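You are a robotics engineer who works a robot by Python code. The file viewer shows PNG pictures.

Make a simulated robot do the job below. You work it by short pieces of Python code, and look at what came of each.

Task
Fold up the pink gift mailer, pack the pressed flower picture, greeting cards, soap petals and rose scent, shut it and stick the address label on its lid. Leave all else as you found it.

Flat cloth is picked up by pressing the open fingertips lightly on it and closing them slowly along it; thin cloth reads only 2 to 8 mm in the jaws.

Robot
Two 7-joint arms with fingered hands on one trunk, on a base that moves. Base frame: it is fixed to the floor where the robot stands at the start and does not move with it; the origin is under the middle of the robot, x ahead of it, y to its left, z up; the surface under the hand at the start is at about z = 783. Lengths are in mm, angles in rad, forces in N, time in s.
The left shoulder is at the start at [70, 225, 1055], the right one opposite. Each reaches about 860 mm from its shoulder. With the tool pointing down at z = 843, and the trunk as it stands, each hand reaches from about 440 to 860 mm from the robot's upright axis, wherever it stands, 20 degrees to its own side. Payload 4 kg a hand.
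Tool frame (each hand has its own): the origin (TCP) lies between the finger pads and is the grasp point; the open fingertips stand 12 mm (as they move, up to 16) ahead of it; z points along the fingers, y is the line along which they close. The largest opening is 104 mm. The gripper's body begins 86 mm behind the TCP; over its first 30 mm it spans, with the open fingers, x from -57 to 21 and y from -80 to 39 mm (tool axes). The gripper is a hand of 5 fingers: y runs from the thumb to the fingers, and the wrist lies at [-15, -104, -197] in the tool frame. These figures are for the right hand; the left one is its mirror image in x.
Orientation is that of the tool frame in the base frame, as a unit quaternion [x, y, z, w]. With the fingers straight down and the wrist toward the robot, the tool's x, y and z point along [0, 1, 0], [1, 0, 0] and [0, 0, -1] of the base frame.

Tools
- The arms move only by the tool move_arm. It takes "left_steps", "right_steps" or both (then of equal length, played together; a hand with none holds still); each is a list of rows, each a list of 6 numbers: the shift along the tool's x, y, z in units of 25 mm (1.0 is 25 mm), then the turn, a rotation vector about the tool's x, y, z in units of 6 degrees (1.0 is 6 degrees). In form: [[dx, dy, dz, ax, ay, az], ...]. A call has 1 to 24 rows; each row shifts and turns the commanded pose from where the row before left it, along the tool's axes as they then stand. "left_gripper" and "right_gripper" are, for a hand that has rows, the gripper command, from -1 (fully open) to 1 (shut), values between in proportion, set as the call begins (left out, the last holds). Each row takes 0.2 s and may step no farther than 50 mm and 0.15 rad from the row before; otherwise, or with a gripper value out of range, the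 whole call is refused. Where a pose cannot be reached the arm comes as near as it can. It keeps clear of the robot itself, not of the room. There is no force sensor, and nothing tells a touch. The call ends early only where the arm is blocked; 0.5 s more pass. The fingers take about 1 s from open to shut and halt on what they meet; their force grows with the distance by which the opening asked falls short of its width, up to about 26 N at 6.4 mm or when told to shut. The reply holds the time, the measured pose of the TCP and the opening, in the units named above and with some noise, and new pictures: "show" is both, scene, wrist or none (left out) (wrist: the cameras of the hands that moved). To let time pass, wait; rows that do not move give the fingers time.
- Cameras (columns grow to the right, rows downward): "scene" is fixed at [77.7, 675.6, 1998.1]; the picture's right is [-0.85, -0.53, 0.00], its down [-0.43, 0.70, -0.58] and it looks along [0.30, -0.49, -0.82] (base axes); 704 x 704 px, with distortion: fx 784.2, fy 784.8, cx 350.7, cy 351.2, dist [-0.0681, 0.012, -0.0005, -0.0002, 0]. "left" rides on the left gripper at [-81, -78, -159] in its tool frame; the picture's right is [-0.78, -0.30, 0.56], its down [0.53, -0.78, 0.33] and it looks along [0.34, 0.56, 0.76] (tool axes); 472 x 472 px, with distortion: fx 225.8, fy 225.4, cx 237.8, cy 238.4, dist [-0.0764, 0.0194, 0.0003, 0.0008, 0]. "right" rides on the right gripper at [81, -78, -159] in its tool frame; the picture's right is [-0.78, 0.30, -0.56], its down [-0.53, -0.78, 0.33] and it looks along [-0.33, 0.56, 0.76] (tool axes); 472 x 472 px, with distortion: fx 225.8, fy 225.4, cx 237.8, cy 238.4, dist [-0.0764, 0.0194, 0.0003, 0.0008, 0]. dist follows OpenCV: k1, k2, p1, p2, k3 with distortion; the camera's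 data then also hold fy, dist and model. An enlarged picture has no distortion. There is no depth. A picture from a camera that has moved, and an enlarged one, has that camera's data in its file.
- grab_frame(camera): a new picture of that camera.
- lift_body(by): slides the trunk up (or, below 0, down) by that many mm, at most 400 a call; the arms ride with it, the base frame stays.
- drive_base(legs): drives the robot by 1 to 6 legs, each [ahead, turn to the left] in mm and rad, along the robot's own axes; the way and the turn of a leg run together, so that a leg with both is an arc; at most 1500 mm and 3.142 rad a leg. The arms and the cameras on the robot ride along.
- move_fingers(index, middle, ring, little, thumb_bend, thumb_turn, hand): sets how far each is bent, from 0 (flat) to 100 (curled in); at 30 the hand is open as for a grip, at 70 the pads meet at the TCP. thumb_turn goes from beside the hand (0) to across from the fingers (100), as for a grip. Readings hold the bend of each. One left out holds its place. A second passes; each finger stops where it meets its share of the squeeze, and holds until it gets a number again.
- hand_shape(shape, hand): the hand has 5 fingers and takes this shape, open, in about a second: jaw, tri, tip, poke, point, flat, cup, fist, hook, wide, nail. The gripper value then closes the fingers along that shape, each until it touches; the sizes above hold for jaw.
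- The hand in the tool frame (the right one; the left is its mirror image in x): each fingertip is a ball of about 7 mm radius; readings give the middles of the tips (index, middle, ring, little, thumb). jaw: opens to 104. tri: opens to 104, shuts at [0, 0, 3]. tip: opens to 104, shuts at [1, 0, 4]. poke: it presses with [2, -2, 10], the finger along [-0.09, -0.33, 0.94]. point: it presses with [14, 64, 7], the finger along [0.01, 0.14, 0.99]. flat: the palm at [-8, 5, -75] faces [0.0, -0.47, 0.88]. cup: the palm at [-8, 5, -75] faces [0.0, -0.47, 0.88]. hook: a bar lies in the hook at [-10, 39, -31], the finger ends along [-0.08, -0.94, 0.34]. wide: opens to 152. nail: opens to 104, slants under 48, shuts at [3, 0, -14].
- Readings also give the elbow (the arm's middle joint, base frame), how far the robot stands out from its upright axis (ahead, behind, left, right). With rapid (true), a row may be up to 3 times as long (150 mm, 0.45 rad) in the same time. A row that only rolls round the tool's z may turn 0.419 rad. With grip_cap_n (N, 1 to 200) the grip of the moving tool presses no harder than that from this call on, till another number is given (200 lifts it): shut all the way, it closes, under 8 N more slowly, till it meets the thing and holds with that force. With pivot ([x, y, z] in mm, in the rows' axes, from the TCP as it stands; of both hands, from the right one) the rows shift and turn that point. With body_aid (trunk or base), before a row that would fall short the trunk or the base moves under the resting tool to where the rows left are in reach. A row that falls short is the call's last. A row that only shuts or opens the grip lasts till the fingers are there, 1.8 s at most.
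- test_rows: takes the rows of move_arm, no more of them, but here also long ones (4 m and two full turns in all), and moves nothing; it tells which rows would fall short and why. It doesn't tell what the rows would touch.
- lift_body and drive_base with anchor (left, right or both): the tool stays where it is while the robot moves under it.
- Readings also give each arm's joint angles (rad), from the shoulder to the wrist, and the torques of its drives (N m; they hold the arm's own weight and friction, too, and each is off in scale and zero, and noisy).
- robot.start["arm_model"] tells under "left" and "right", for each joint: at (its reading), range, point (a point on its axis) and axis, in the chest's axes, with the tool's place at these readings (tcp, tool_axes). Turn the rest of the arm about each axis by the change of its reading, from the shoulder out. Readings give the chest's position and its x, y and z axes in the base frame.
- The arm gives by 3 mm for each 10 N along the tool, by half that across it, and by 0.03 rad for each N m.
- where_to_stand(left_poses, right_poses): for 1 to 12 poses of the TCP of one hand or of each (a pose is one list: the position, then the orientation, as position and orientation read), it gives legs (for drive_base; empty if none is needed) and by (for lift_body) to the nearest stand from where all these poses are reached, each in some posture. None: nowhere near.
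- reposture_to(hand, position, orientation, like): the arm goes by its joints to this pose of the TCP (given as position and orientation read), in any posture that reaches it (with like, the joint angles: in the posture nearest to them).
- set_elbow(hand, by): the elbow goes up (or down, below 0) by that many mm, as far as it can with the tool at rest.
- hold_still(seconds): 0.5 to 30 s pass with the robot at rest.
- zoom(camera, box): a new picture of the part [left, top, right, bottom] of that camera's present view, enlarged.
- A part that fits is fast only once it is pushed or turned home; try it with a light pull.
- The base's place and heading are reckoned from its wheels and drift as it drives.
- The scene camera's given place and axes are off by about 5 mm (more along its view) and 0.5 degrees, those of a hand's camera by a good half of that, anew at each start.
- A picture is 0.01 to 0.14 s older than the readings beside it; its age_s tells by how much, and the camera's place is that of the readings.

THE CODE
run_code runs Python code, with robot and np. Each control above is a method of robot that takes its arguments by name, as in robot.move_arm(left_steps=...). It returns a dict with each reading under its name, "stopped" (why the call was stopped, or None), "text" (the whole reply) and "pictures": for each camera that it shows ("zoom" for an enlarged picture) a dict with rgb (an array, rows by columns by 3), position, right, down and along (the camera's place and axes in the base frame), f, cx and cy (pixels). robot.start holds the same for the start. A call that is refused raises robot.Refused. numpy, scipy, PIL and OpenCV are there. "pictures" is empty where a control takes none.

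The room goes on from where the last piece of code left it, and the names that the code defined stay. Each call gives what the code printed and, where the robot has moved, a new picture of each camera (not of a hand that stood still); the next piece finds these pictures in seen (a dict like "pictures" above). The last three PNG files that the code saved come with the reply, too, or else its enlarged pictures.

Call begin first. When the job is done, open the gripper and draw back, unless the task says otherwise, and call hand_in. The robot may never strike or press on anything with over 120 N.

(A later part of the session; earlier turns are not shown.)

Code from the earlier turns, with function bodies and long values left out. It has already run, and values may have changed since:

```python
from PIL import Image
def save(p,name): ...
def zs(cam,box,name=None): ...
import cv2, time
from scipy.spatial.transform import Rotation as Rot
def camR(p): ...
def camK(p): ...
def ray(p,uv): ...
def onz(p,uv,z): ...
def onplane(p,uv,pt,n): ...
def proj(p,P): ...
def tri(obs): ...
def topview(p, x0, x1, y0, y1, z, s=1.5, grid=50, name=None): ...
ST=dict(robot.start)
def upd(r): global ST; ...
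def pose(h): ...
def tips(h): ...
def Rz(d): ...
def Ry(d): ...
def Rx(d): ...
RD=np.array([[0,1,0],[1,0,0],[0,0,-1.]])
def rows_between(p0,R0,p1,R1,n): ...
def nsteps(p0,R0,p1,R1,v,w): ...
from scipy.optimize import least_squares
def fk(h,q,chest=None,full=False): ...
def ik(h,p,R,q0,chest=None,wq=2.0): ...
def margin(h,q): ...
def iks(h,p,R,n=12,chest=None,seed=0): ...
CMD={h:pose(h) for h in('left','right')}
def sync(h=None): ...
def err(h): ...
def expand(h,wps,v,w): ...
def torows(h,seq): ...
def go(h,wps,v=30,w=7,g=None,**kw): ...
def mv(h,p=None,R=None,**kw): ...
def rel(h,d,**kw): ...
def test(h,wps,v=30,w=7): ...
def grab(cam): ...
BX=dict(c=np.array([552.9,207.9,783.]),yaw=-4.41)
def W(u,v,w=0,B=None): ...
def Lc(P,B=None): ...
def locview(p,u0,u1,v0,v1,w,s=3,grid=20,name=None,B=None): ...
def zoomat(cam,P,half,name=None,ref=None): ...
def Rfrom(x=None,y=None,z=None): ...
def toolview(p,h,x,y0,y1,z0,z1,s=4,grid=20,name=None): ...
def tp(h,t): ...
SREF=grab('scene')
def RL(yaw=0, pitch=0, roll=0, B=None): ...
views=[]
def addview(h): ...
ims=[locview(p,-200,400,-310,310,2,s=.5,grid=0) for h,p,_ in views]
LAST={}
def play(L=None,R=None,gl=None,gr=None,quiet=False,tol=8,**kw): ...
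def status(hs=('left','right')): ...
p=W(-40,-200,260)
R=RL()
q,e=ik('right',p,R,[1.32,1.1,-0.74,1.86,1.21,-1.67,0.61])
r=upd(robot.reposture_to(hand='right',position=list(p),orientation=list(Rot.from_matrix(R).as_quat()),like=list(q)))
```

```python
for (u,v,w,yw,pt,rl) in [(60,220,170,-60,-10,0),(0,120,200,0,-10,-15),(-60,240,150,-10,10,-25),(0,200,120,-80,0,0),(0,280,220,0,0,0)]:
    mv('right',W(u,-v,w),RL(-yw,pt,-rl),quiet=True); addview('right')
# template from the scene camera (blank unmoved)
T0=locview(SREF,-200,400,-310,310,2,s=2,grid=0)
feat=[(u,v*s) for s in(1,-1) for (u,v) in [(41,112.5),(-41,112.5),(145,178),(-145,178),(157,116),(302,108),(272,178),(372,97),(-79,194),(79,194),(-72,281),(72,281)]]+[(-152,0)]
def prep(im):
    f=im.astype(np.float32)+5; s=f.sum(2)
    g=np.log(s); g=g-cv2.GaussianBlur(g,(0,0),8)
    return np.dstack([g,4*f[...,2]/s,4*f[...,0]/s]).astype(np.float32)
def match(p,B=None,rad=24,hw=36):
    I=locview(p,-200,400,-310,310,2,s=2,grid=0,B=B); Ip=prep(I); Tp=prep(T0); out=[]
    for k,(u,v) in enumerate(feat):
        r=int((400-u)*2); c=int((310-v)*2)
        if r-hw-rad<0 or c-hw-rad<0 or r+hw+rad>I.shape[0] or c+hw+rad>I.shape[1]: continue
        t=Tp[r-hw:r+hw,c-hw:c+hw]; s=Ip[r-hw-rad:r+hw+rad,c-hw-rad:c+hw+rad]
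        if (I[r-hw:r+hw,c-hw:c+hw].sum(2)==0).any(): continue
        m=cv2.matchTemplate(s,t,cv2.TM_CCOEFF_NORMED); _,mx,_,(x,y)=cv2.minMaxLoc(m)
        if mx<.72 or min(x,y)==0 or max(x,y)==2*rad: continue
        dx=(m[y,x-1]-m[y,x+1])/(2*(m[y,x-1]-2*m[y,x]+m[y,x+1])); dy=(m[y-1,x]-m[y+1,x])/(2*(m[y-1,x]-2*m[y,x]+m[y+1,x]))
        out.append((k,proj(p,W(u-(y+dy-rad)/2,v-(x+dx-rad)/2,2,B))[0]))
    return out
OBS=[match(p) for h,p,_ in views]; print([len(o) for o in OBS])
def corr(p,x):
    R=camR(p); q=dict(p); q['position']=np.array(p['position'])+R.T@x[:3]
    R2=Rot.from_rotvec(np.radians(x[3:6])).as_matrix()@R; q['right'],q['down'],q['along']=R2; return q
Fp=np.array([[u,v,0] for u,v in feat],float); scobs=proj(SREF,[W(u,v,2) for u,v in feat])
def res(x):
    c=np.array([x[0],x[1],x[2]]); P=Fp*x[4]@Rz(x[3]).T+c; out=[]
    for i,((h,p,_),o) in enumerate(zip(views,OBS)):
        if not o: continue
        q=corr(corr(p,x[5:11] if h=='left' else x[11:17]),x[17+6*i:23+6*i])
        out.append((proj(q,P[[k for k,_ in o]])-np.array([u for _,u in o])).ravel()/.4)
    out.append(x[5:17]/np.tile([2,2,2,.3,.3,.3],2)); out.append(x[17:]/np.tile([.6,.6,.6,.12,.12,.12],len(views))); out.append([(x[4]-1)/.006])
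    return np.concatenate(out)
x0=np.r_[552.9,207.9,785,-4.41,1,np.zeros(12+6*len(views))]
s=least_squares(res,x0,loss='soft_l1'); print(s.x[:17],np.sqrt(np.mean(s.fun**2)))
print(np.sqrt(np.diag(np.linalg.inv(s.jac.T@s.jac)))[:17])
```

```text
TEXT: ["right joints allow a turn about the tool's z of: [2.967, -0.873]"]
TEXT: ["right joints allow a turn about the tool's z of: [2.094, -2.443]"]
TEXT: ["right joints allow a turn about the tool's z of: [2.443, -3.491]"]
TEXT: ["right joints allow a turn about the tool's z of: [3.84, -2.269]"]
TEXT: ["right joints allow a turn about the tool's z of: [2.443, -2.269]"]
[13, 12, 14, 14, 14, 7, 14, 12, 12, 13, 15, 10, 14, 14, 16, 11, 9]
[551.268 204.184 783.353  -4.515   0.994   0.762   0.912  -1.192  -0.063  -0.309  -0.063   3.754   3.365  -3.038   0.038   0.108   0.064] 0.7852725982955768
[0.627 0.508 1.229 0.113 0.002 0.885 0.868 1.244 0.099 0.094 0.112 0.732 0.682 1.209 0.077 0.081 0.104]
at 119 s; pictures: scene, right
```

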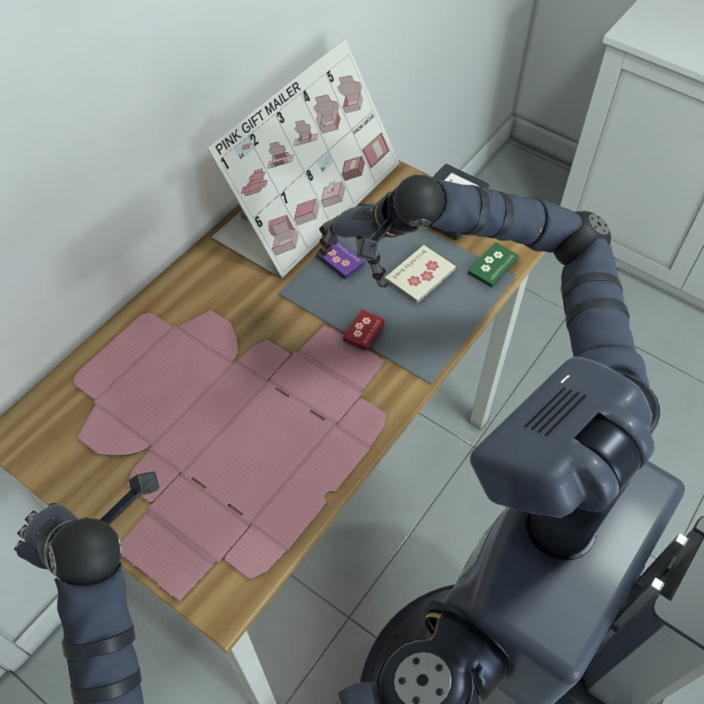

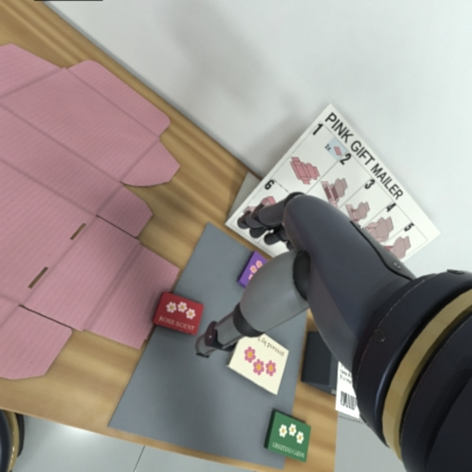

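```python
XC={'left':s.x[5:11].copy(),'right':s.x[11:17].copy()}
c_old=np.array([552.9,207.9,785.]); c_new=s.x[:3].copy(); dyaw=s.x[3]+4.41; sc=s.x[4]
SC=dict(position=c_new+sc*Rz(dyaw)@(np.array(SREF['position'])-c_old),R=camR(SREF)@Rz(dyaw).T)
def fix(cam,p):
    if cam=='scene':
        q=dict(p); q['position']=SC['position'].copy(); q['right'],q['down'],q['along']=SC['R']; return q
    return corr(p,XC[cam])
def G(cam): return fix(cam,upd(robot.grab_frame(camera=cam))['pictures'][cam])
def ZM(cam,P,half,name=None,gamma=.8):
    ref=G(cam); c=proj(ref,P)[0]; n=ref['rgb'].shape[0]; c=np.clip(c,half,n-half)
    z=fix(cam,zs(cam,[int(c[0]-half),int(c[1]-half),int(c[0]-half)+2*half,int(c[1]-half)+2*half]))
    if name: Image.fromarray((255*(z['rgb']/255.)**gamma).astype(np.uint8)).save(name)
    return z
BX=dict(c=np.array([551.3,204.2,782.]),yaw=-4.515); BX0=dict(c=BX['c'].copy(),yaw=BX['yaw'])
def play(L=None,R=None,gl=None,gr=None,quiet=False,tol=8,**kw):
    seqs={h:s for h,s in(('left',L),('right',R)) if s}
    n=max(len(s) for s in seqs.values())
    for h in seqs: seqs[h]=list(seqs[h])+[seqs[h][-1]]*(n-len(seqs[h]))
    for i in range(0,n,24):
        a=dict(kw)
        for h,s in seqs.items(): a[h+'_steps']=torows(h,s[i:i+24])
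        if i==0:
            if gl is not None: a['left_gripper']=gl
            if gr is not None: a['right_gripper']=gr
        r=upd(robot.move_arm(**a)); LAST['r']=r
        for h,s in seqs.items(): CMD[h]=s[i:i+24][-1]
        extra=[l for l in r['text'].split('\n') if not l.startswith(('time','left_','right_','trunk travel','robot x','stands out','chest')) and 'joints allow a turn' not in l]
        if extra: print('TEXT:',extra)
        bad=r['stopped'] or any(np.linalg.norm(err(h)[0])>tol or np.linalg.norm(err(h)[1])>4 for h in seqs)
        if bad:
            print('STOPPED/OFF',r['stopped']); status(list(seqs))
            for h in seqs: sync(h)
            raise RuntimeError('move not completed')
    if not quiet: status(list(seqs))
    return True
def ltips(h): return np.array([Lc(t) for t in tips(h)])
def tq(h): return np.array(ST[h+'_joint torques'])
def at(pt,R,t):  # TCP position that puts tool point t at base point pt
    return np.array(pt,float)-R@np.array(t,float)
mv('right',W(0,-40,60),RL(45),g=0.2)
mv('right',W(0,-40,20),v=15)
for w in [17,15,14,13,12,11,10,9]:
    mv('right',W(0,-40,w),quiet=True)
    print(w,err('right')[0].round(1),ltips('right')[:,2].round(1),np.array(ST['right_fingertips'])[:,2],tq('right'))
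```

```text
right loc [  2.8 -40.5  58.9] err [ 2.7 -0.7 -1.1] [ 0.  -0.3 -0.2] open 42.0 q [ 1.28  0.58 -1.26  1.8   1.13 -1.16  0.39] marg 0.71 elb [ 313. -174.  982.]
right loc [  1.7 -39.6  19.5] err [ 1.7  0.3 -0.5] [-0.  -0.1 -0.2] open 42.0 q [ 1.22  0.58 -1.31  1.79  1.06 -1.09  0.39] marg 0.72 elb [ 309. -173.  968.]
17 [ 0.6 -0.7  0.2] [13.  13.  17.1 28.4 14.7] [  4.2   4.2   0.2 -11.1   2.5] [16.18  1.11  7.24  1.68 -0.25  0.8   0.  ]
15 [1.3 0.9 0.3] [11.1 11.1 15.2 26.5 12.8] [  4.2   4.2   0.2 -11.1   2.5] [16.15  0.31  7.74  1.56 -0.2   0.83 -0.07]
14 [ 0.9 -0.2  0.8] [10.6 10.6 14.7 26.  12.3] [  4.2   4.2   0.2 -11.1   2.5] [15.95  0.33  7.5   1.48 -0.2   0.79 -0.04]
13 [ 0.4  1.3 -0.8] [ 8.1  8.1 12.1 23.4  9.6] [  4.2   4.2   0.2 -11.1   2.5] [16.09  0.43  7.34  1.59 -0.23  0.7  -0.07]
12 [0.5 1.4 0.1] [ 8.2  8.  12.  23.3  9.5] [  4.    4.2   0.2 -11.1   2.5] [14.81  0.27  6.77  1.22 -0.26  0.66 -0.09]
11 [0.6 1.6 1. ] [ 8.1  7.9 11.9 23.2  9.4] [  4.    4.2   0.2 -11.1   2.5] [14.73  0.18  6.03  1.25  0.03  0.31 -0.11]
10 [0.4 1.5 2. ] [ 7.6  7.8 11.9 23.2  9.5] [  4.4   4.2   0.2 -11.1   2.5] [14.88  0.2   6.03  1.18 -0.09  0.42 -0.06]
9 [-0.1  1.3  3.1] [ 7.8  8.  12.  23.3  8.7] [  4.4   4.2   0.2 -11.1   3.3] [13.06  0.22  4.71  0.68  0.08  0.11 -0.14]
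at 126 s; pictures: scene, right
```

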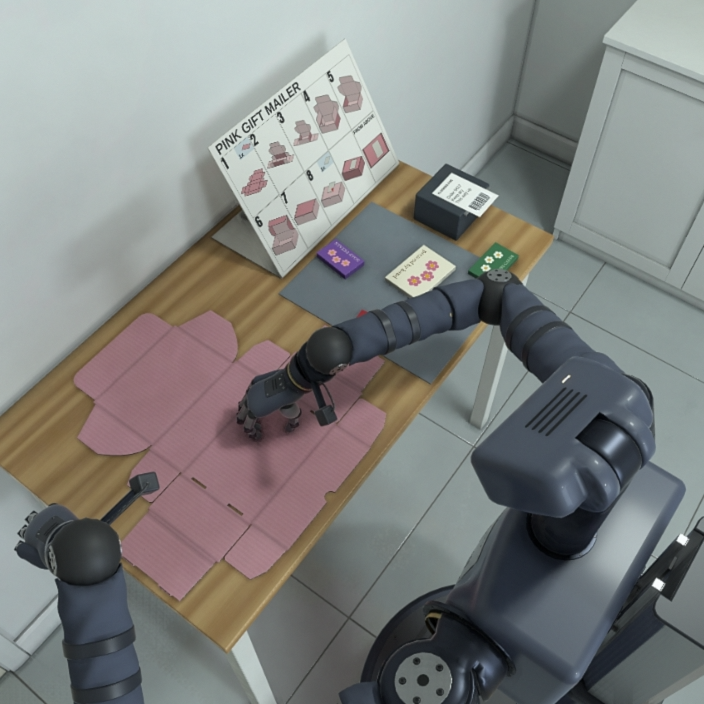

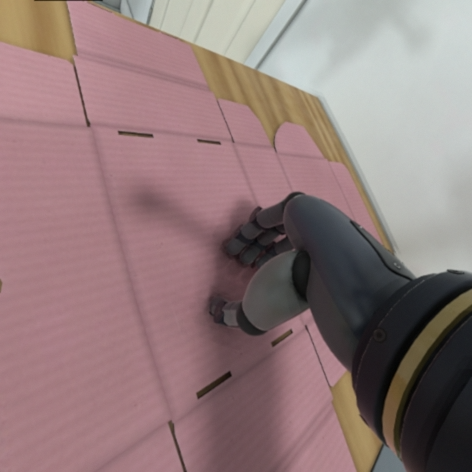

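```python
mv('right',W(0,-40,10),quiet=True)
mv('right',W(0,-5,10),v=5)
z=ZM('scene',W(0,-200,0),100,'a.png')
```

```text
right loc [ 0.3 -5.  12.7] err [ 0.3 -0.   2.7] [ 0.2 -0.2 -0.3] open 39.9 q [ 1.21  0.49 -1.32  1.74  1.   -1.1   0.44] marg 0.77 elb [ 322. -144.  957.]
at 129 s; pictures: scene, right, a.png
```

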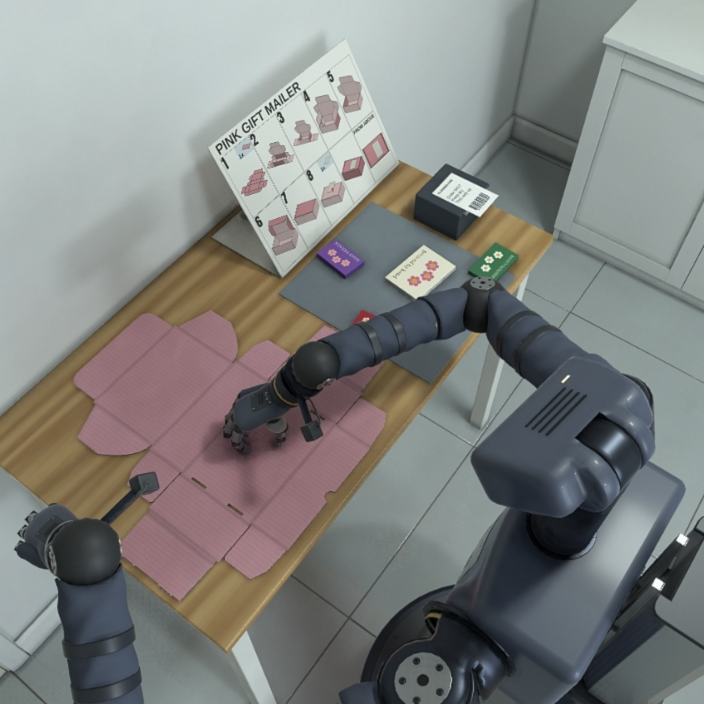

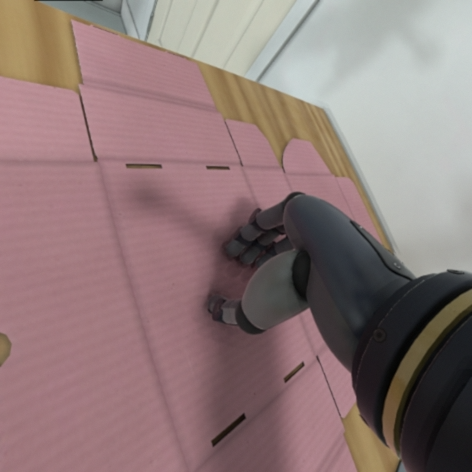

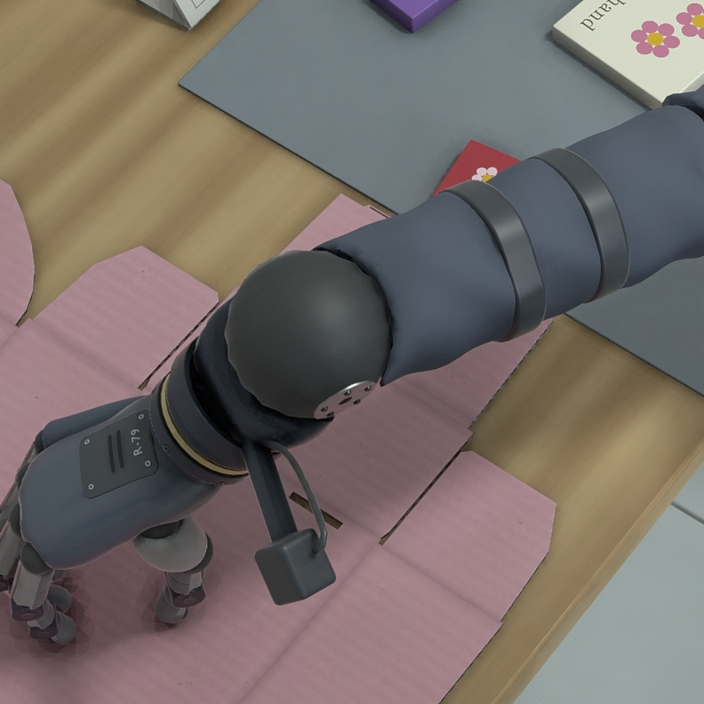

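```python
def fing(h,n=1,**k):
    for i in range(n): r=upd(robot.move_fingers(hand=h,**k))
    return r
def shape(h,s): return upd(robot.hand_shape(shape=s,hand=h))
def wait(t=.5): return upd(robot.hold_still(seconds=t))
rel('right',[0,0,70],quiet=True)
shape('right','flat')
fing('right',2,index=27,middle=26,ring=30,little=20)
print(ST['right_fingertips'],ST['right_bend'])
R=RL(45,15); t=np.mean(ST['right_fingertips'][:2],0)
mv('right',at(W(30,-30,40),R,t),R); print(ltips('right'))
mv('right',at(W(30,-30,8),R,t),R,v=10); print(ltips('right'),tq('right'))
mv('right',at(W(30,-30,4),R,t),R,v=10); print(ltips('right'),tq('right'))
mv('right',at(W(30,5,4),R,t),R,v=5); print(ltips('right'),tq('right'))
```

```text
[[5.4, 63.0, 1.2], [-11.5, 66.2, 3.3], [-27.5, 60.1, 0.3], [-48.5, 62.1, -23.4], [40.0, 56.4, -46.5]] [27.0, 26.0, 30.0, 21.0, 33.0, 15.0]
right loc [-16.  -70.   24.4] err [ 0.8  2.3 -1.1] [ 0.2 -0.2 -0.1] open 43.9 q [ 1.04  0.81 -1.23  2.    0.89 -0.81  0.43] marg 0.51 elb [ 243. -227.  947.]
[[ 23.411 -23.04   39.885]
 [ 37.92  -32.441  38.707]
 [ 44.484 -48.487  39.991]
 [ 56.237 -66.418  63.38 ]
 [-14.45  -11.915  84.142]]
right loc [-16.  -71.3  -7.5] err [ 0.7  1.  -1. ] [ 0.  -0.  -0.1] open 43.9 q [ 0.99  0.81 -1.24  1.98  0.83 -0.77  0.43] marg 0.53 elb [ 240. -225.  928.]
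[[ 23.463 -24.297   7.715]
 [ 37.967 -33.701   6.518]
 [ 44.537 -49.743   7.83 ]
 [ 56.365 -67.603  31.235]
 [-14.256 -13.038  52.061]] [13.42  2.27  7.3   2.35 -0.26  0.95 -0.01]
right loc [-16.1 -71.5  -8.9] err [0.6 0.8 1.6] [ 0.3 -0.6 -0.2] open 43.8 q [ 0.98  0.81 -1.24  1.98  0.82 -0.75  0.43] marg 0.54 elb [ 238. -221.  926.]
[[ 21.822 -23.285   6.88 ]
 [ 37.135 -33.583   6.676]
 [ 44.345 -50.105   7.06 ]
 [ 55.956 -68.109  30.463]
 [-14.779 -13.583  51.   ]] [11.49  3.27  6.05  1.78 -0.21  0.41 -0.04]
right loc [-16.8 -36.8  -9.9] err [-0.   0.5  0.6] [ 0.2 -0.5 -0.2] open 44.0 q [ 0.97  0.71 -1.24  1.96  0.74 -0.82  0.49] marg 0.55 elb [ 257. -206.  913.]
[[ 21.188   8.981   5.603]
 [ 38.799   0.832   7.528]
 [ 43.728 -15.424   5.979]
 [ 55.353 -33.387  29.407]
 [-15.361  21.186  49.892]] [13.31  1.38  5.93  1.77 -0.06  0.44 -0.11]
at 138 s; pictures: scene, right
```

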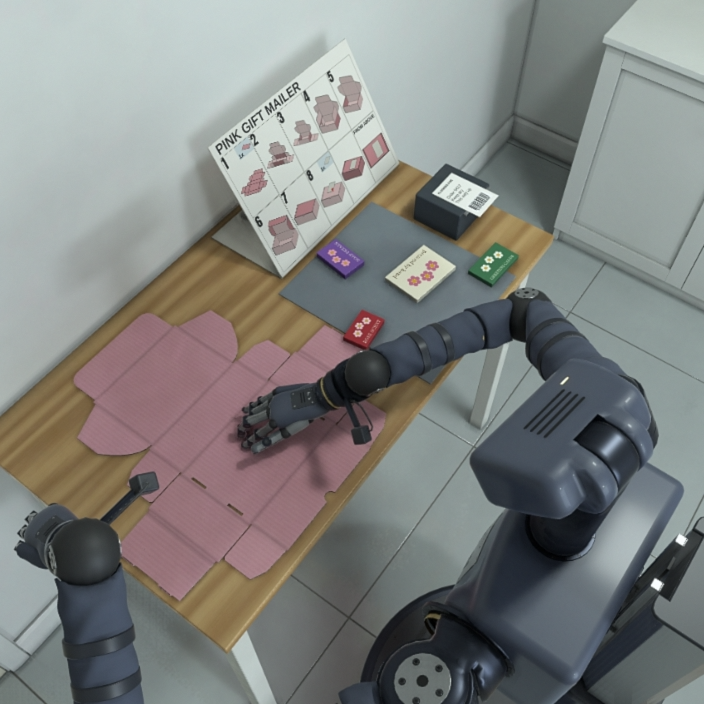

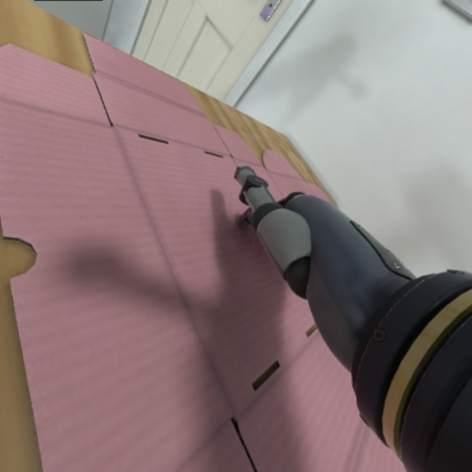

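```python
shape('left','nail')
go('left',[(None,None)]*5,g=0.4,quiet=True)
print(ST['left_fingertips'])
fing('left',1,index=20)
print(ST['left_fingertips'],ST['left_bend'])
Rn=RL(-10,0); tn=np.array(ST['left_fingertips'][4])
go('left',[(W(-120,150,150),Rn),(at(W(-170,85,40),Rn,tn),Rn)])
print(ltips('left'))
z=ZM('right',W(-155,85,10),60,'a.png')
```

```text
[[-2.6, 22.5, -13.8], [9.2, -3.5, -46.8], [24.2, -7.2, -54.9], [35.6, -7.6, -61.1], [-2.5, -22.9, -15.4]]
[[-5.8, 39.6, -2.3], [9.2, -3.5, -46.8], [24.2, -7.2, -54.9], [35.6, -7.6, -61.1], [-2.5, -22.9, -15.4]] [47.0, 93.0, 95.0, 96.0, 43.0, 100.0]
left loc [-148.3   82.6   25.7] err [-1.3 -0.8  1.1] [ 0.1 -0.3  0.1] open 81.7 q [ 1.03  0.68 -1.25  2.46  0.6  -1.77  1.35] marg 0.05 elb [350. 636. 921.]
[[ -77.101   61.768   30.658]
 [-150.404   92.129   72.513]
 [-151.526  107.52    80.646]
 [-150.003  118.804   86.884]
 [-171.34    84.007   40.97 ]]
at 146 s; pictures: scene, left, a.png
```

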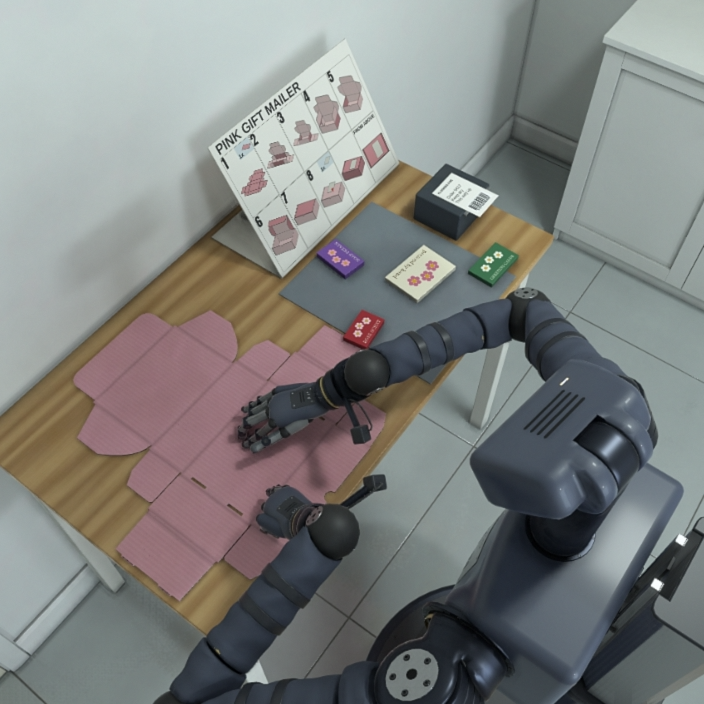

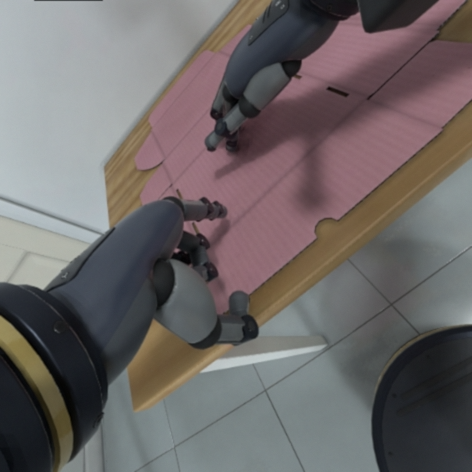

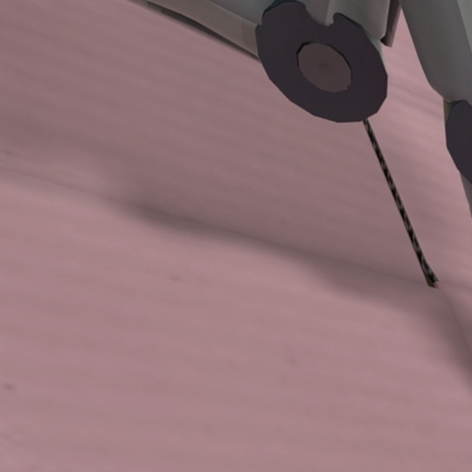

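```python
fing('left',2,index=0); print(ST['left_fingertips'])
r=upd(robot.lift_body(by=70,anchor='both')); print(r['stopped'],r['chest position']); status()
tn=np.array(ST['left_fingertips'][4])
for w in [14,10,8,7,6]:
    mv('left',at(W(-167,85,w),Rn,tn),Rn,v=10,quiet=True)
    print(w,err('left')[0].round(1),ltips('left')[4].round(1),ST['left_fingertips'][4],tq('left'))
z=ZM('left',W(-160,85,3),40,'a.png')
```

```text
[[-12.4, 97.0, -25.3], [9.2, -3.5, -46.8], [24.2, -7.2, -54.9], [35.6, -7.6, -61.1], [-2.5, -22.9, -15.4]]
None [8.2, 249.3, 1124.2]
left loc [-148.6   82.7   26.4] err [-1.6 -0.7  1.8] [ 0.1 -0.3  0.1] open 105.3 q [ 0.9   0.72 -1.39  2.38  0.39 -1.61  1.35] marg 0.13 elb [323. 644. 961.]
right loc [-16.7 -36.7  -9. ] err [0.1 0.6 1.5] [ 0.4 -0.6 -0.2] open 44.7 q [ 0.87  0.68 -1.29  1.86  0.62 -0.68  0.49] marg 0.66 elb [ 247. -194.  955.]
14 [-1.1  0.6  1. ] [-168.2   85.5   14.9] [-2.5, -22.9, -15.4] [ 8.9   3.9   5.6   1.91 -0.89  0.25 -0.13]
10 [0.7 0.5 2.1] [-166.4   85.5   12. ] [-2.5, -22.9, -15.4] [ 8.95  4.    5.78  2.08 -0.86  0.21 -0.1 ]
8 [ 0.6 -1.5  1.2] [-166.4   83.5    9.1] [-2.5, -22.9, -15.4] [ 9.01  4.41  5.82  2.23 -0.85  0.17 -0.11]
7 [ 0.6 -0.6  2. ] [-166.4   84.4    8.9] [-2.5, -22.9, -15.4] [ 9.49  3.86  6.    2.32 -0.72  0.14 -0.14]
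6 [-1.1  0.3  3.4] [-168.2   85.2    9.3] [-2.5, -22.9, -15.4] [ 8.98  4.23  5.78  2.23 -0.79  0.15 -0.15]
at 154 s; pictures: scene, left, a.png
```

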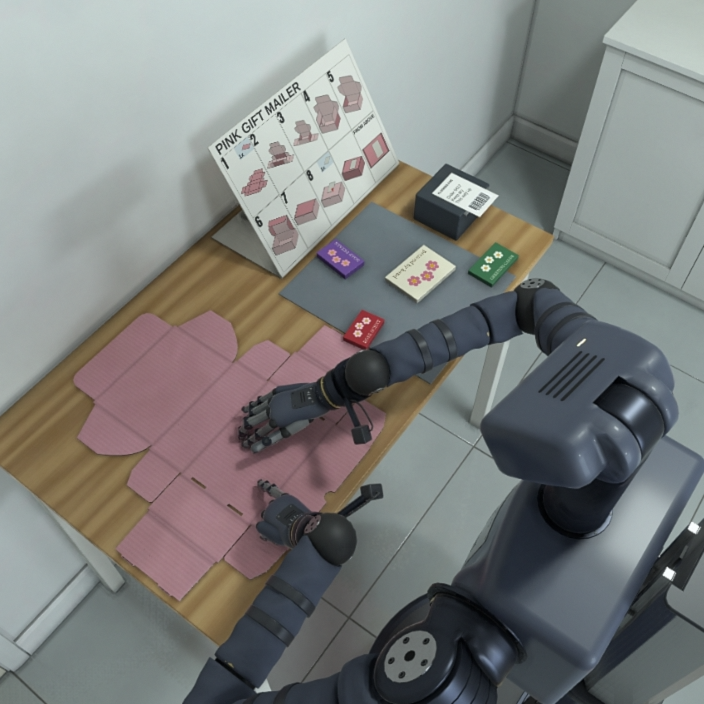

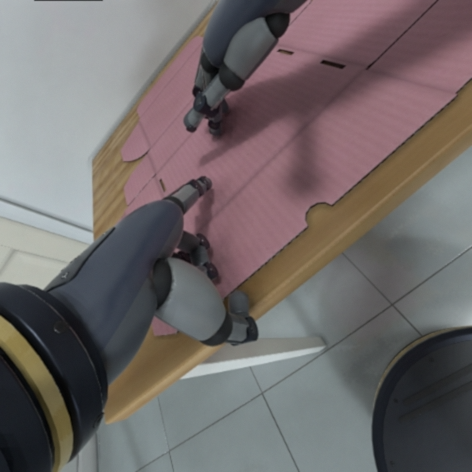

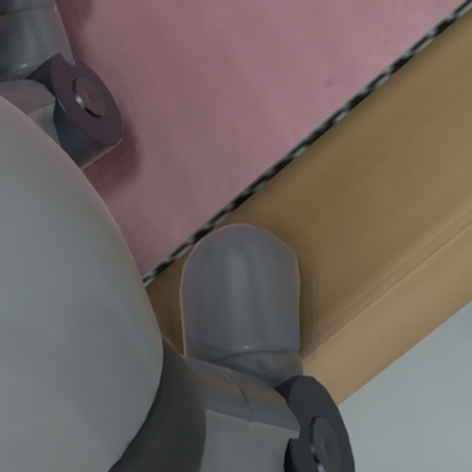

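```python
ims=[]
for u,w in [(-163,5.5),(-160,5.5),(-158,5.5),(-156,6)]:
    mv('left',at(W(u,85,w),Rn,tn),Rn,v=3,quiet=True)
    print(u,w,err('left')[0].round(1),ltips('left')[4].round(1),ST['left_fingertips'][4],tq('left'))
    ims.append(ZM('left',W(-160,75,3),40)['rgb'])
Image.fromarray(np.vstack([np.hstack(ims[:2]),np.hstack(ims[2:])])).save('a.png')
```

```text
-163 5.5 [-0.9 -0.   0.1] [-164.    84.8    5.5] [-2.5, -22.9, -15.4] [ 9.1   4.11  6.01  2.25 -0.89  0.2  -0.08]
-160 5.5 [ 0.2 -0.5  1.7] [-159.8   84.4    7.1] [-2.5, -22.9, -15.4] [ 9.59  3.43  6.19  2.45 -0.87  0.24 -0.11]
-158 5.5 [-0.1 -1.   0. ] [-160.1   83.9    5.8] [-2.9, -24.9, -15.8] [10.21  3.73  6.72  1.61 -1.17  0.31 -0.09]
-156 6 [-1.4 -0.8  0.7] [-159.9   85.3    6.1] [-1.7, -25.6, -14.9] [10.79  4.43  6.85  1.48 -1.3   0.28 -0.1 ]
at 157 s; pictures: scene, left, a.png
```

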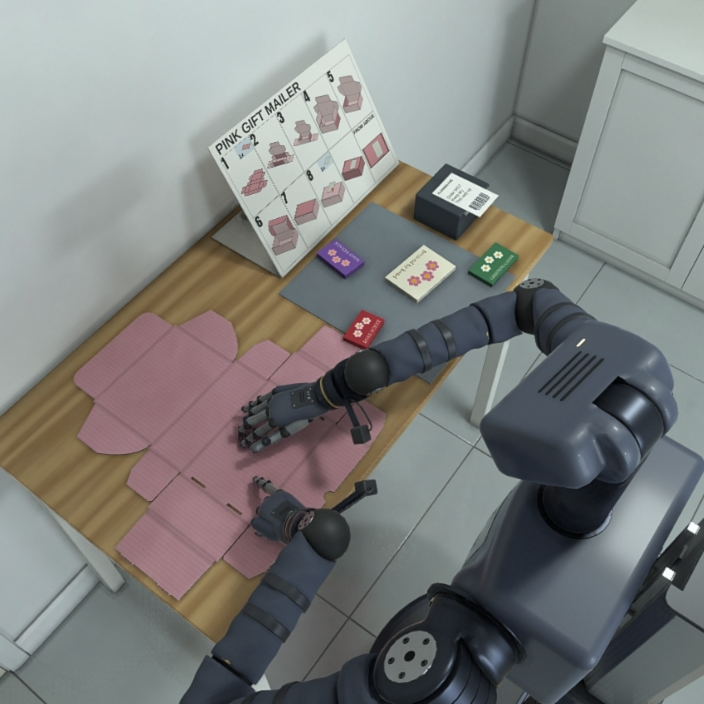

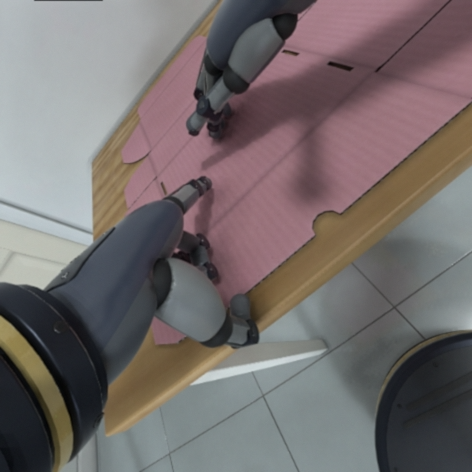

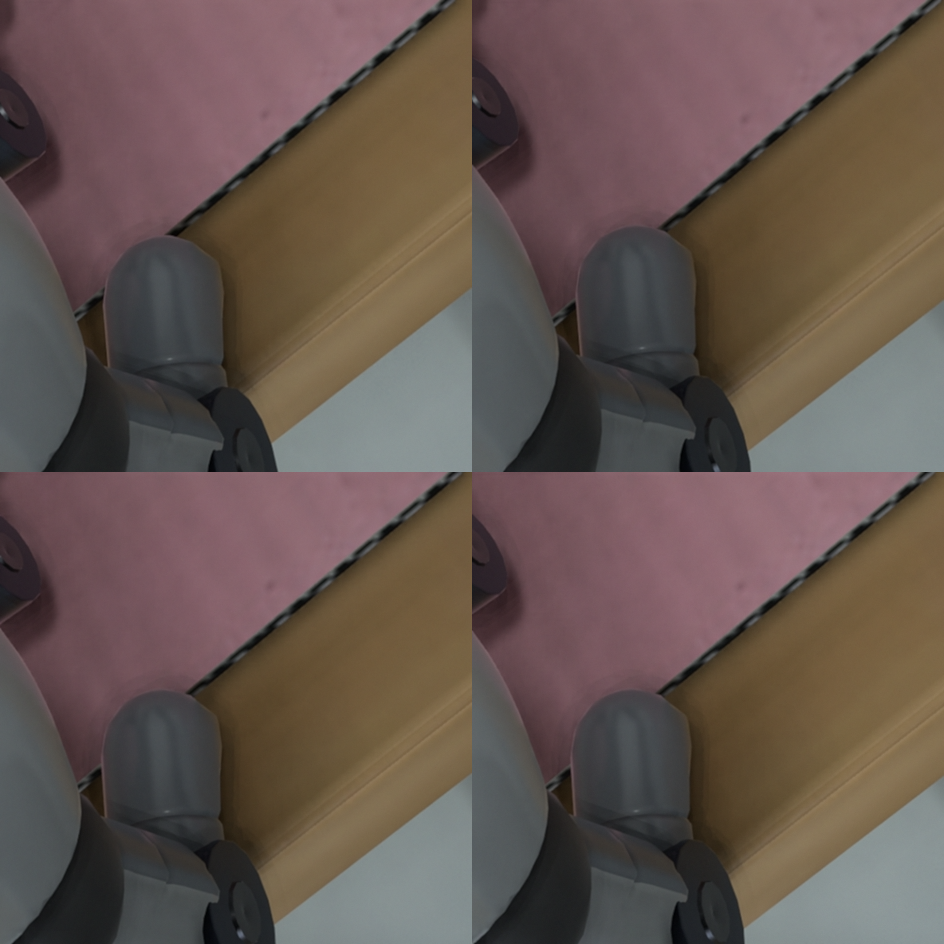

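```python
ims=[]
for u,w in [(-156,9),(-156,13),(-155,18),(-153,25)]:
    mv('left',at(W(u,85,w),Rn,tn),Rn,v=2,quiet=True)
    print(u,w,err('left')[0].round(1),ltips('left')[4].round(1),ST['left_fingertips'][4],tq('left'))
    ims.append(ZM('left',W(-150,55,10),70)['rgb'])
Image.fromarray(np.vstack([np.hstack(ims[:2]),np.hstack(ims[2:])])).save('a.png')
```

```text
-156 9 [-2.  -1.2  1.1] [-157.3   84.2    9.7] [-1.8, -22.4, -15.1] [ 9.38  3.31  5.79  2.43 -0.7   0.13 -0.11]
-156 13 [-2.7 -0.2  1.3] [-158.1   85.1   13.9] [-1.8, -22.4, -15.1] [ 9.47  3.36  5.98  2.13 -0.81  0.19 -0.14]
-155 18 [ 1.  -0.6  2.3] [-153.4   85.    19.9] [-1.8, -22.4, -15.1] [10.05  3.43  6.17  2.41 -0.69  0.09 -0.14]
-153 25 [-1.  -0.5  2.5] [-153.4   85.    27.1] [-1.8, -22.4, -15.1] [ 9.96  3.53  6.42  1.89 -0.78  0.2  -0.14]
at 161 s; pictures: scene, left, a.png
```

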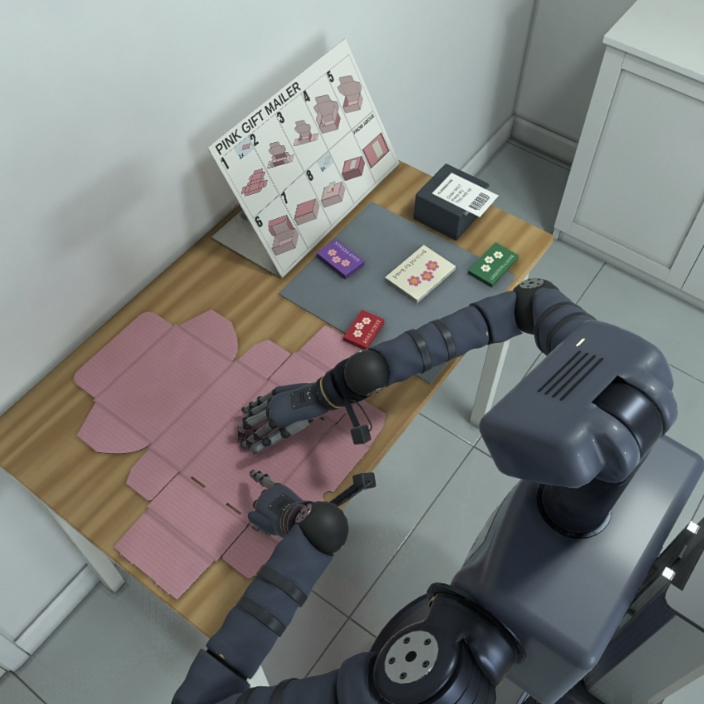

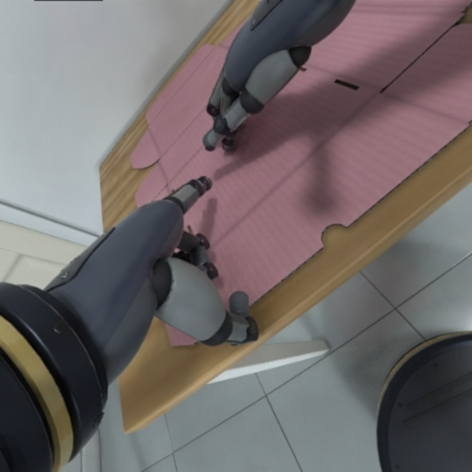

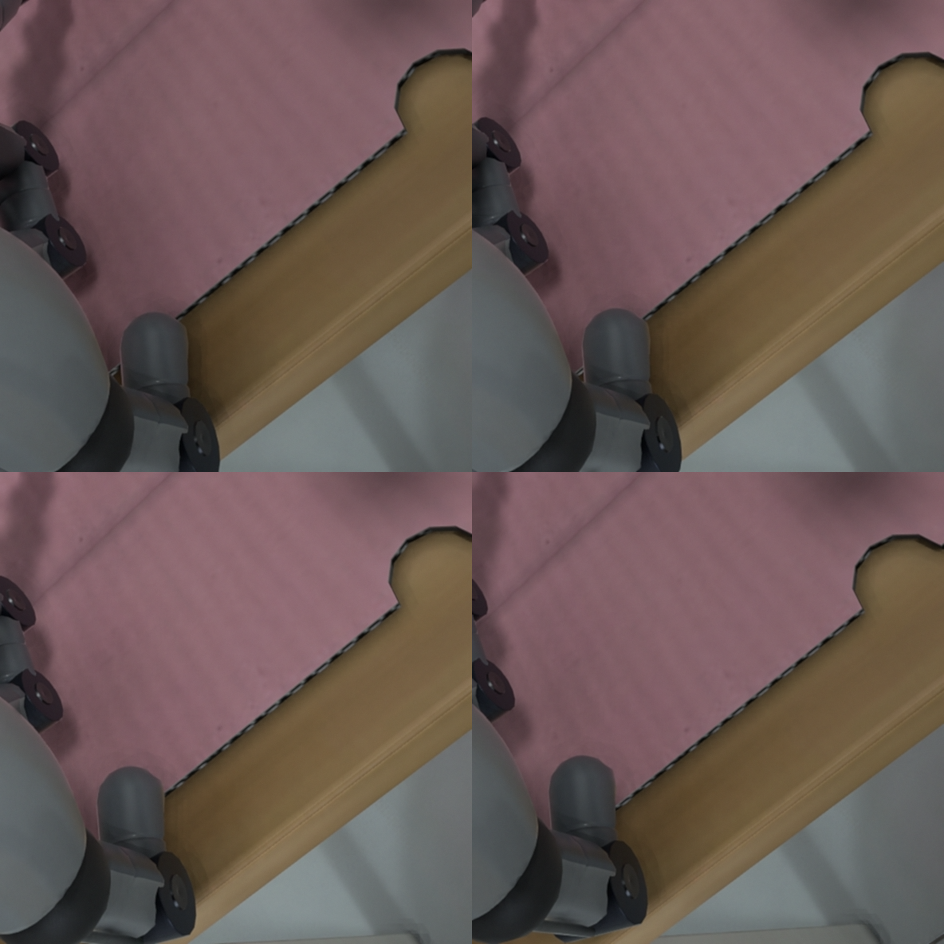

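```python
def findblank(cam='scene',w=0,B=None):
    B=dict(B or BX)
    for it in range(2):
        p=G(cam); I=locview(p,-200,400,-310,310,w,s=2,grid=0,B=B); Ip=prep(I); Tp=prep(T0); A=[];Bq=[]; hw=36; rad=30 if it==0 else 12
        for k,(u,v) in enumerate(feat):
            r=int((400-u)*2); c=int((310-v)*2)
            if r-hw<0 or c-hw<0: continue
            r0=max(0,r-hw-rad); c0=max(0,c-hw-rad)
            t=Tp[r-hw:r+hw,c-hw:c+hw]; s=Ip[r0:r+hw+rad,c0:c+hw+rad]
            m=cv2.matchTemplate(s,t,cv2.TM_CCOEFF_NORMED); _,mx,_,(x,y)=cv2.minMaxLoc(m)
            if mx<.7: continue
            A.append([u*.994,v*.994]); Bq.append([u-(r0+y+hw-r)/2,v-(c0+x+hw-c)/2])
        A=np.array(A);Bq=np.array(Bq)
        M,inl=cv2.estimateAffinePartial2D(A,Bq,ransacReprojThreshold=2.5)
        a=np.degrees(np.arctan2(M[1,0],M[0,0])); B=dict(c=W(M[0,2],M[1,2],0,B),yaw=B['yaw']+a)
    print('blank',B,inl.sum(),len(A),np.hypot(M[0,0],M[1,0])); return B
mv('left',at(W(-175,110,60),Rn,tn),Rn,quiet=True)
rel('right',[0,0,30],quiet=True)
BX=findblank(w=1)
R=RL(85,10); t=np.mean(ST['right_fingertips'][:2],0)
mv('right',at(W(-10,55,35),R,t),R)
mv('right',at(W(-10,55,0),R,t),R,v=8); print(ltips('right'),tq('right'))
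Rn=RL(-5,-8)
mv('left',at(W(-168,60,30),Rn,tn),Rn)
for w in [10,7,5,3]:
    mv('left',at(W(-166,60,w),Rn,tn),Rn,v=10,quiet=True)
    print(w,err('left')[0].round(1),ltips('left')[[0,4]].round(1),ST['left_fingertips'][4],tq('left'))
```

```text
blank {'c': array([553.392, 204.066, 782.   ]), 'yaw': np.float64(-5.009821461354487)} 19 20 1.0004409484759962
right loc [-18.2  -7.9  24.3] err [-0.3 -0.  -1.3] [ 0.1 -0.  -0.1] open 44.4 q [ 1.14  0.54 -1.38  1.52  1.74 -0.84 -0.76] marg 0.94 elb [ 310. -161. 1009.]
right loc [-17.4  -7.3  -3.2] err [0.5 0.5 6.2] [ 1.  -0.4 -0.4] open 44.1 q [ 1.09  0.52 -1.39  1.47  1.75 -0.8  -0.83] marg 0.93 elb [ 305. -153.  992.]
[[-17.991  55.268   8.26 ]
 [  0.02   57.638   6.383]
 [ 14.194  48.29    8.658]
 [ 36.013  44.33   31.927]
 [-52.914  41.818  53.142]] [12.16  0.65  4.12  1.72  0.07 -0.07 -0.09]
left loc [-150.2   57.5   12.5] err [-3.1 -2.9  0.9] [-0.1 -0.2  0. ] open 105.7 q [ 0.92  0.59 -1.36  2.26  0.53 -1.7   1.4 ] marg 0.26 elb [347. 610. 953.]
10 [-1.5 -1.5  1.6] [[ -48.6   38.8    5.4]
 [-167.1   59.1   11.1]] [-1.8, -22.4, -15.1] [ 9.28  3.59  5.37  0.94 -0.64  0.1  -0.12]
7 [-0.7 -1.6  3.6] [[ -47.4   37.6    6.9]
 [-166.4   59.1    9.9]] [-1.8, -22.4, -15.1] [ 7.81  3.45  4.22  0.84  0.1  -0.12 -0.15]
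5 [-1.1 -1.4  5.3] [[ -48.    37.7    7.7]
 [-167.    59.3    9.4]] [-1.8, -22.4, -15.1] [ 8.52  3.84  4.68  0.16 -0.08  0.02 -0.13]
3 [-0.5 -1.2  4. ] [[ -39.3   37.5    9.5]
 [-167.6   59.1    7.4]] [-2.3, -24.0, -15.7] [ 9.3   2.72  5.1   0.36 -0.52  0.07 -0.18]
at 171 s; pictures: scene, right, left
```

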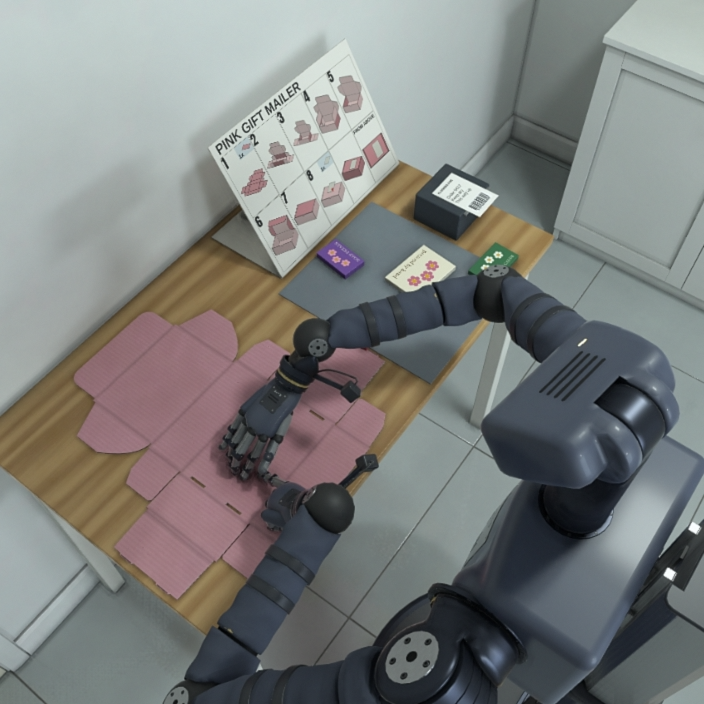

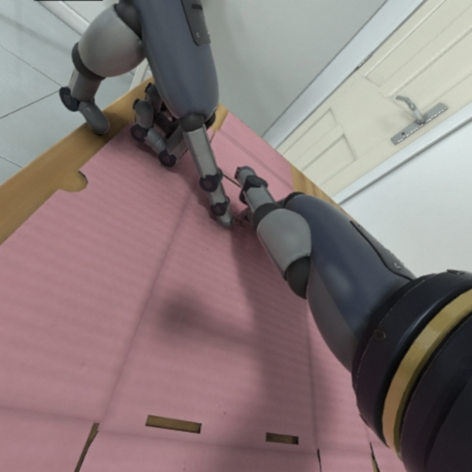

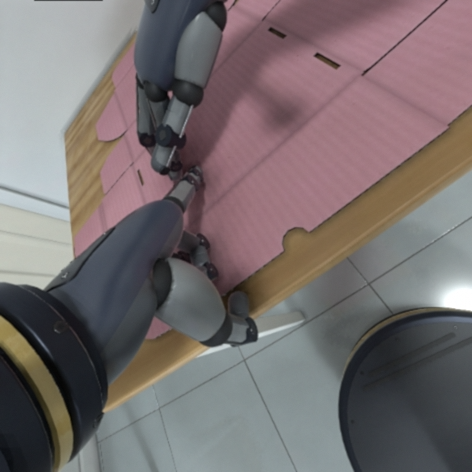

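```python
Rn=RL(-5,-3)
mv('left',at(W(-166,60,4),Rn,tn),Rn,quiet=True); print(ltips('left')[[0,4]].round(1))
ims=[]
for u,w in [(-165,3),(-159,3),(-155,3),(-151,3)]:
    mv('left',at(W(u,60,w),Rn,tn),Rn,v=3,quiet=True)
    print(u,w,err('left')[0].round(1),ltips('left')[4].round(1),ST['left_fingertips'][4],tq('left'))
    ims.append((255*(ZM('right',W(-158,60,5),30)['rgb']/255.)**.7).astype(np.uint8))
Image.fromarray(np.vstack([np.hstack(ims[:2]),np.hstack(ims[2:])])).save('a.png')
```

```text
[[ -45.6   36.3   13.5]
 [-167.1   58.6    7.2]]
-165 3 [-1.8 -1.6  4.2] [-166.8   58.9    7.2] [-2.0, -23.0, -15.5] [ 9.1   4.07  5.26  0.84 -0.48  0.1  -0.18]
-159 3 [-1.  -0.5  2.9] [-162.4   59.7    5.2] [-2.5, -25.3, -14.7] [ 8.75  4.29  5.22  0.08 -0.82  0.03 -0.19]
-155 3 [-1.7 -1.3  3.7] [-160.    59.     6.5] [-2.5, -26.3, -15.1] [10.14  4.53  6.11 -0.44 -1.08 -0.02 -0.19]
-151 3 [-2.5 -1.2  3.7] [-159.2   59.4    6. ] [-2.4, -28.7, -14.5] [10.21  4.23  5.73 -1.42 -1.44 -0.24 -0.16]
at 175 s; pictures: scene, left, a.png
```

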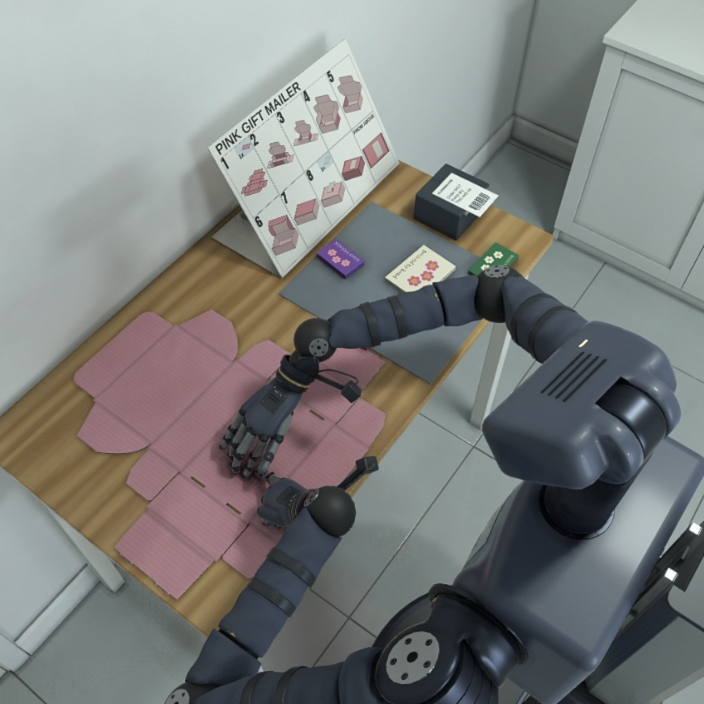

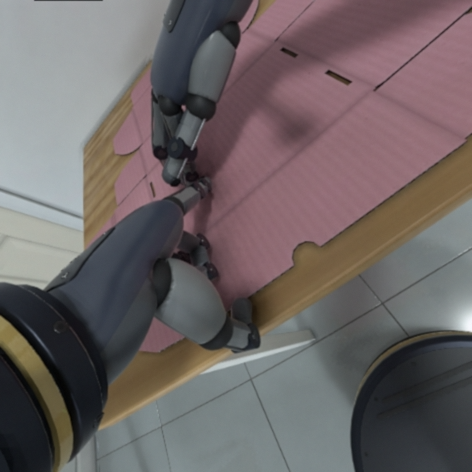

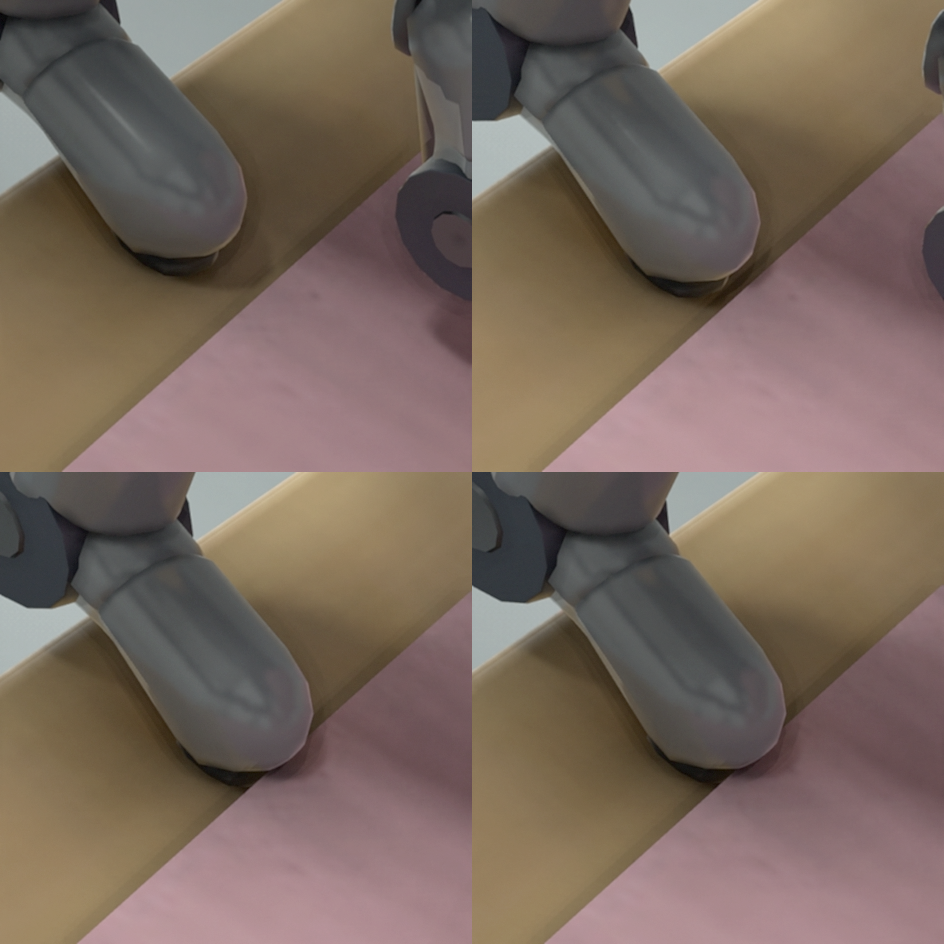

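```python
ims=[]
for u,w in [(-151,7),(-151,10),(-151,14),(-151,20)]:
    mv('left',at(W(u,60,w),Rn,tn),Rn,v=1.5,quiet=True)
    print(u,w,err('left')[0].round(1),ltips('left')[4].round(1),ST['left_fingertips'][4],tq('left'))
    ims.append((255*(ZM('right',W(-158,40,8),45)['rgb']/255.)**.7).astype(np.uint8))
Image.fromarray(np.vstack([np.hstack(ims[:2]),np.hstack(ims[2:])])).save('a.png')
```

```text
-151 7 [-2.8 -0.4  0.6] [-159.5   60.2    6.8] [-2.3, -28.6, -14.5] [11.68  3.71  7.15  0.82 -1.55  0.18 -0.08]
-151 10 [-0.4 -0.7 -1.1] [-157.1   60.1    8.2] [-2.3, -28.6, -14.5] [12.15  3.35  7.48  1.13 -1.59  0.34 -0.1 ]
-151 14 [-2.4 -0.9  0.3] [-157.8   59.7   13.3] [-2.2, -27.4, -14.3] [12.21  2.52  7.37  1.81 -1.39  0.26 -0.08]
-151 20 [-1.6 -1.1  1. ] [-153.8   59.    20.5] [-2.4, -24.2, -14.9] [12.84  2.31  7.86  2.18 -1.72  0.29  0.  ]
at 180 s; pictures: scene, left, a.png
```

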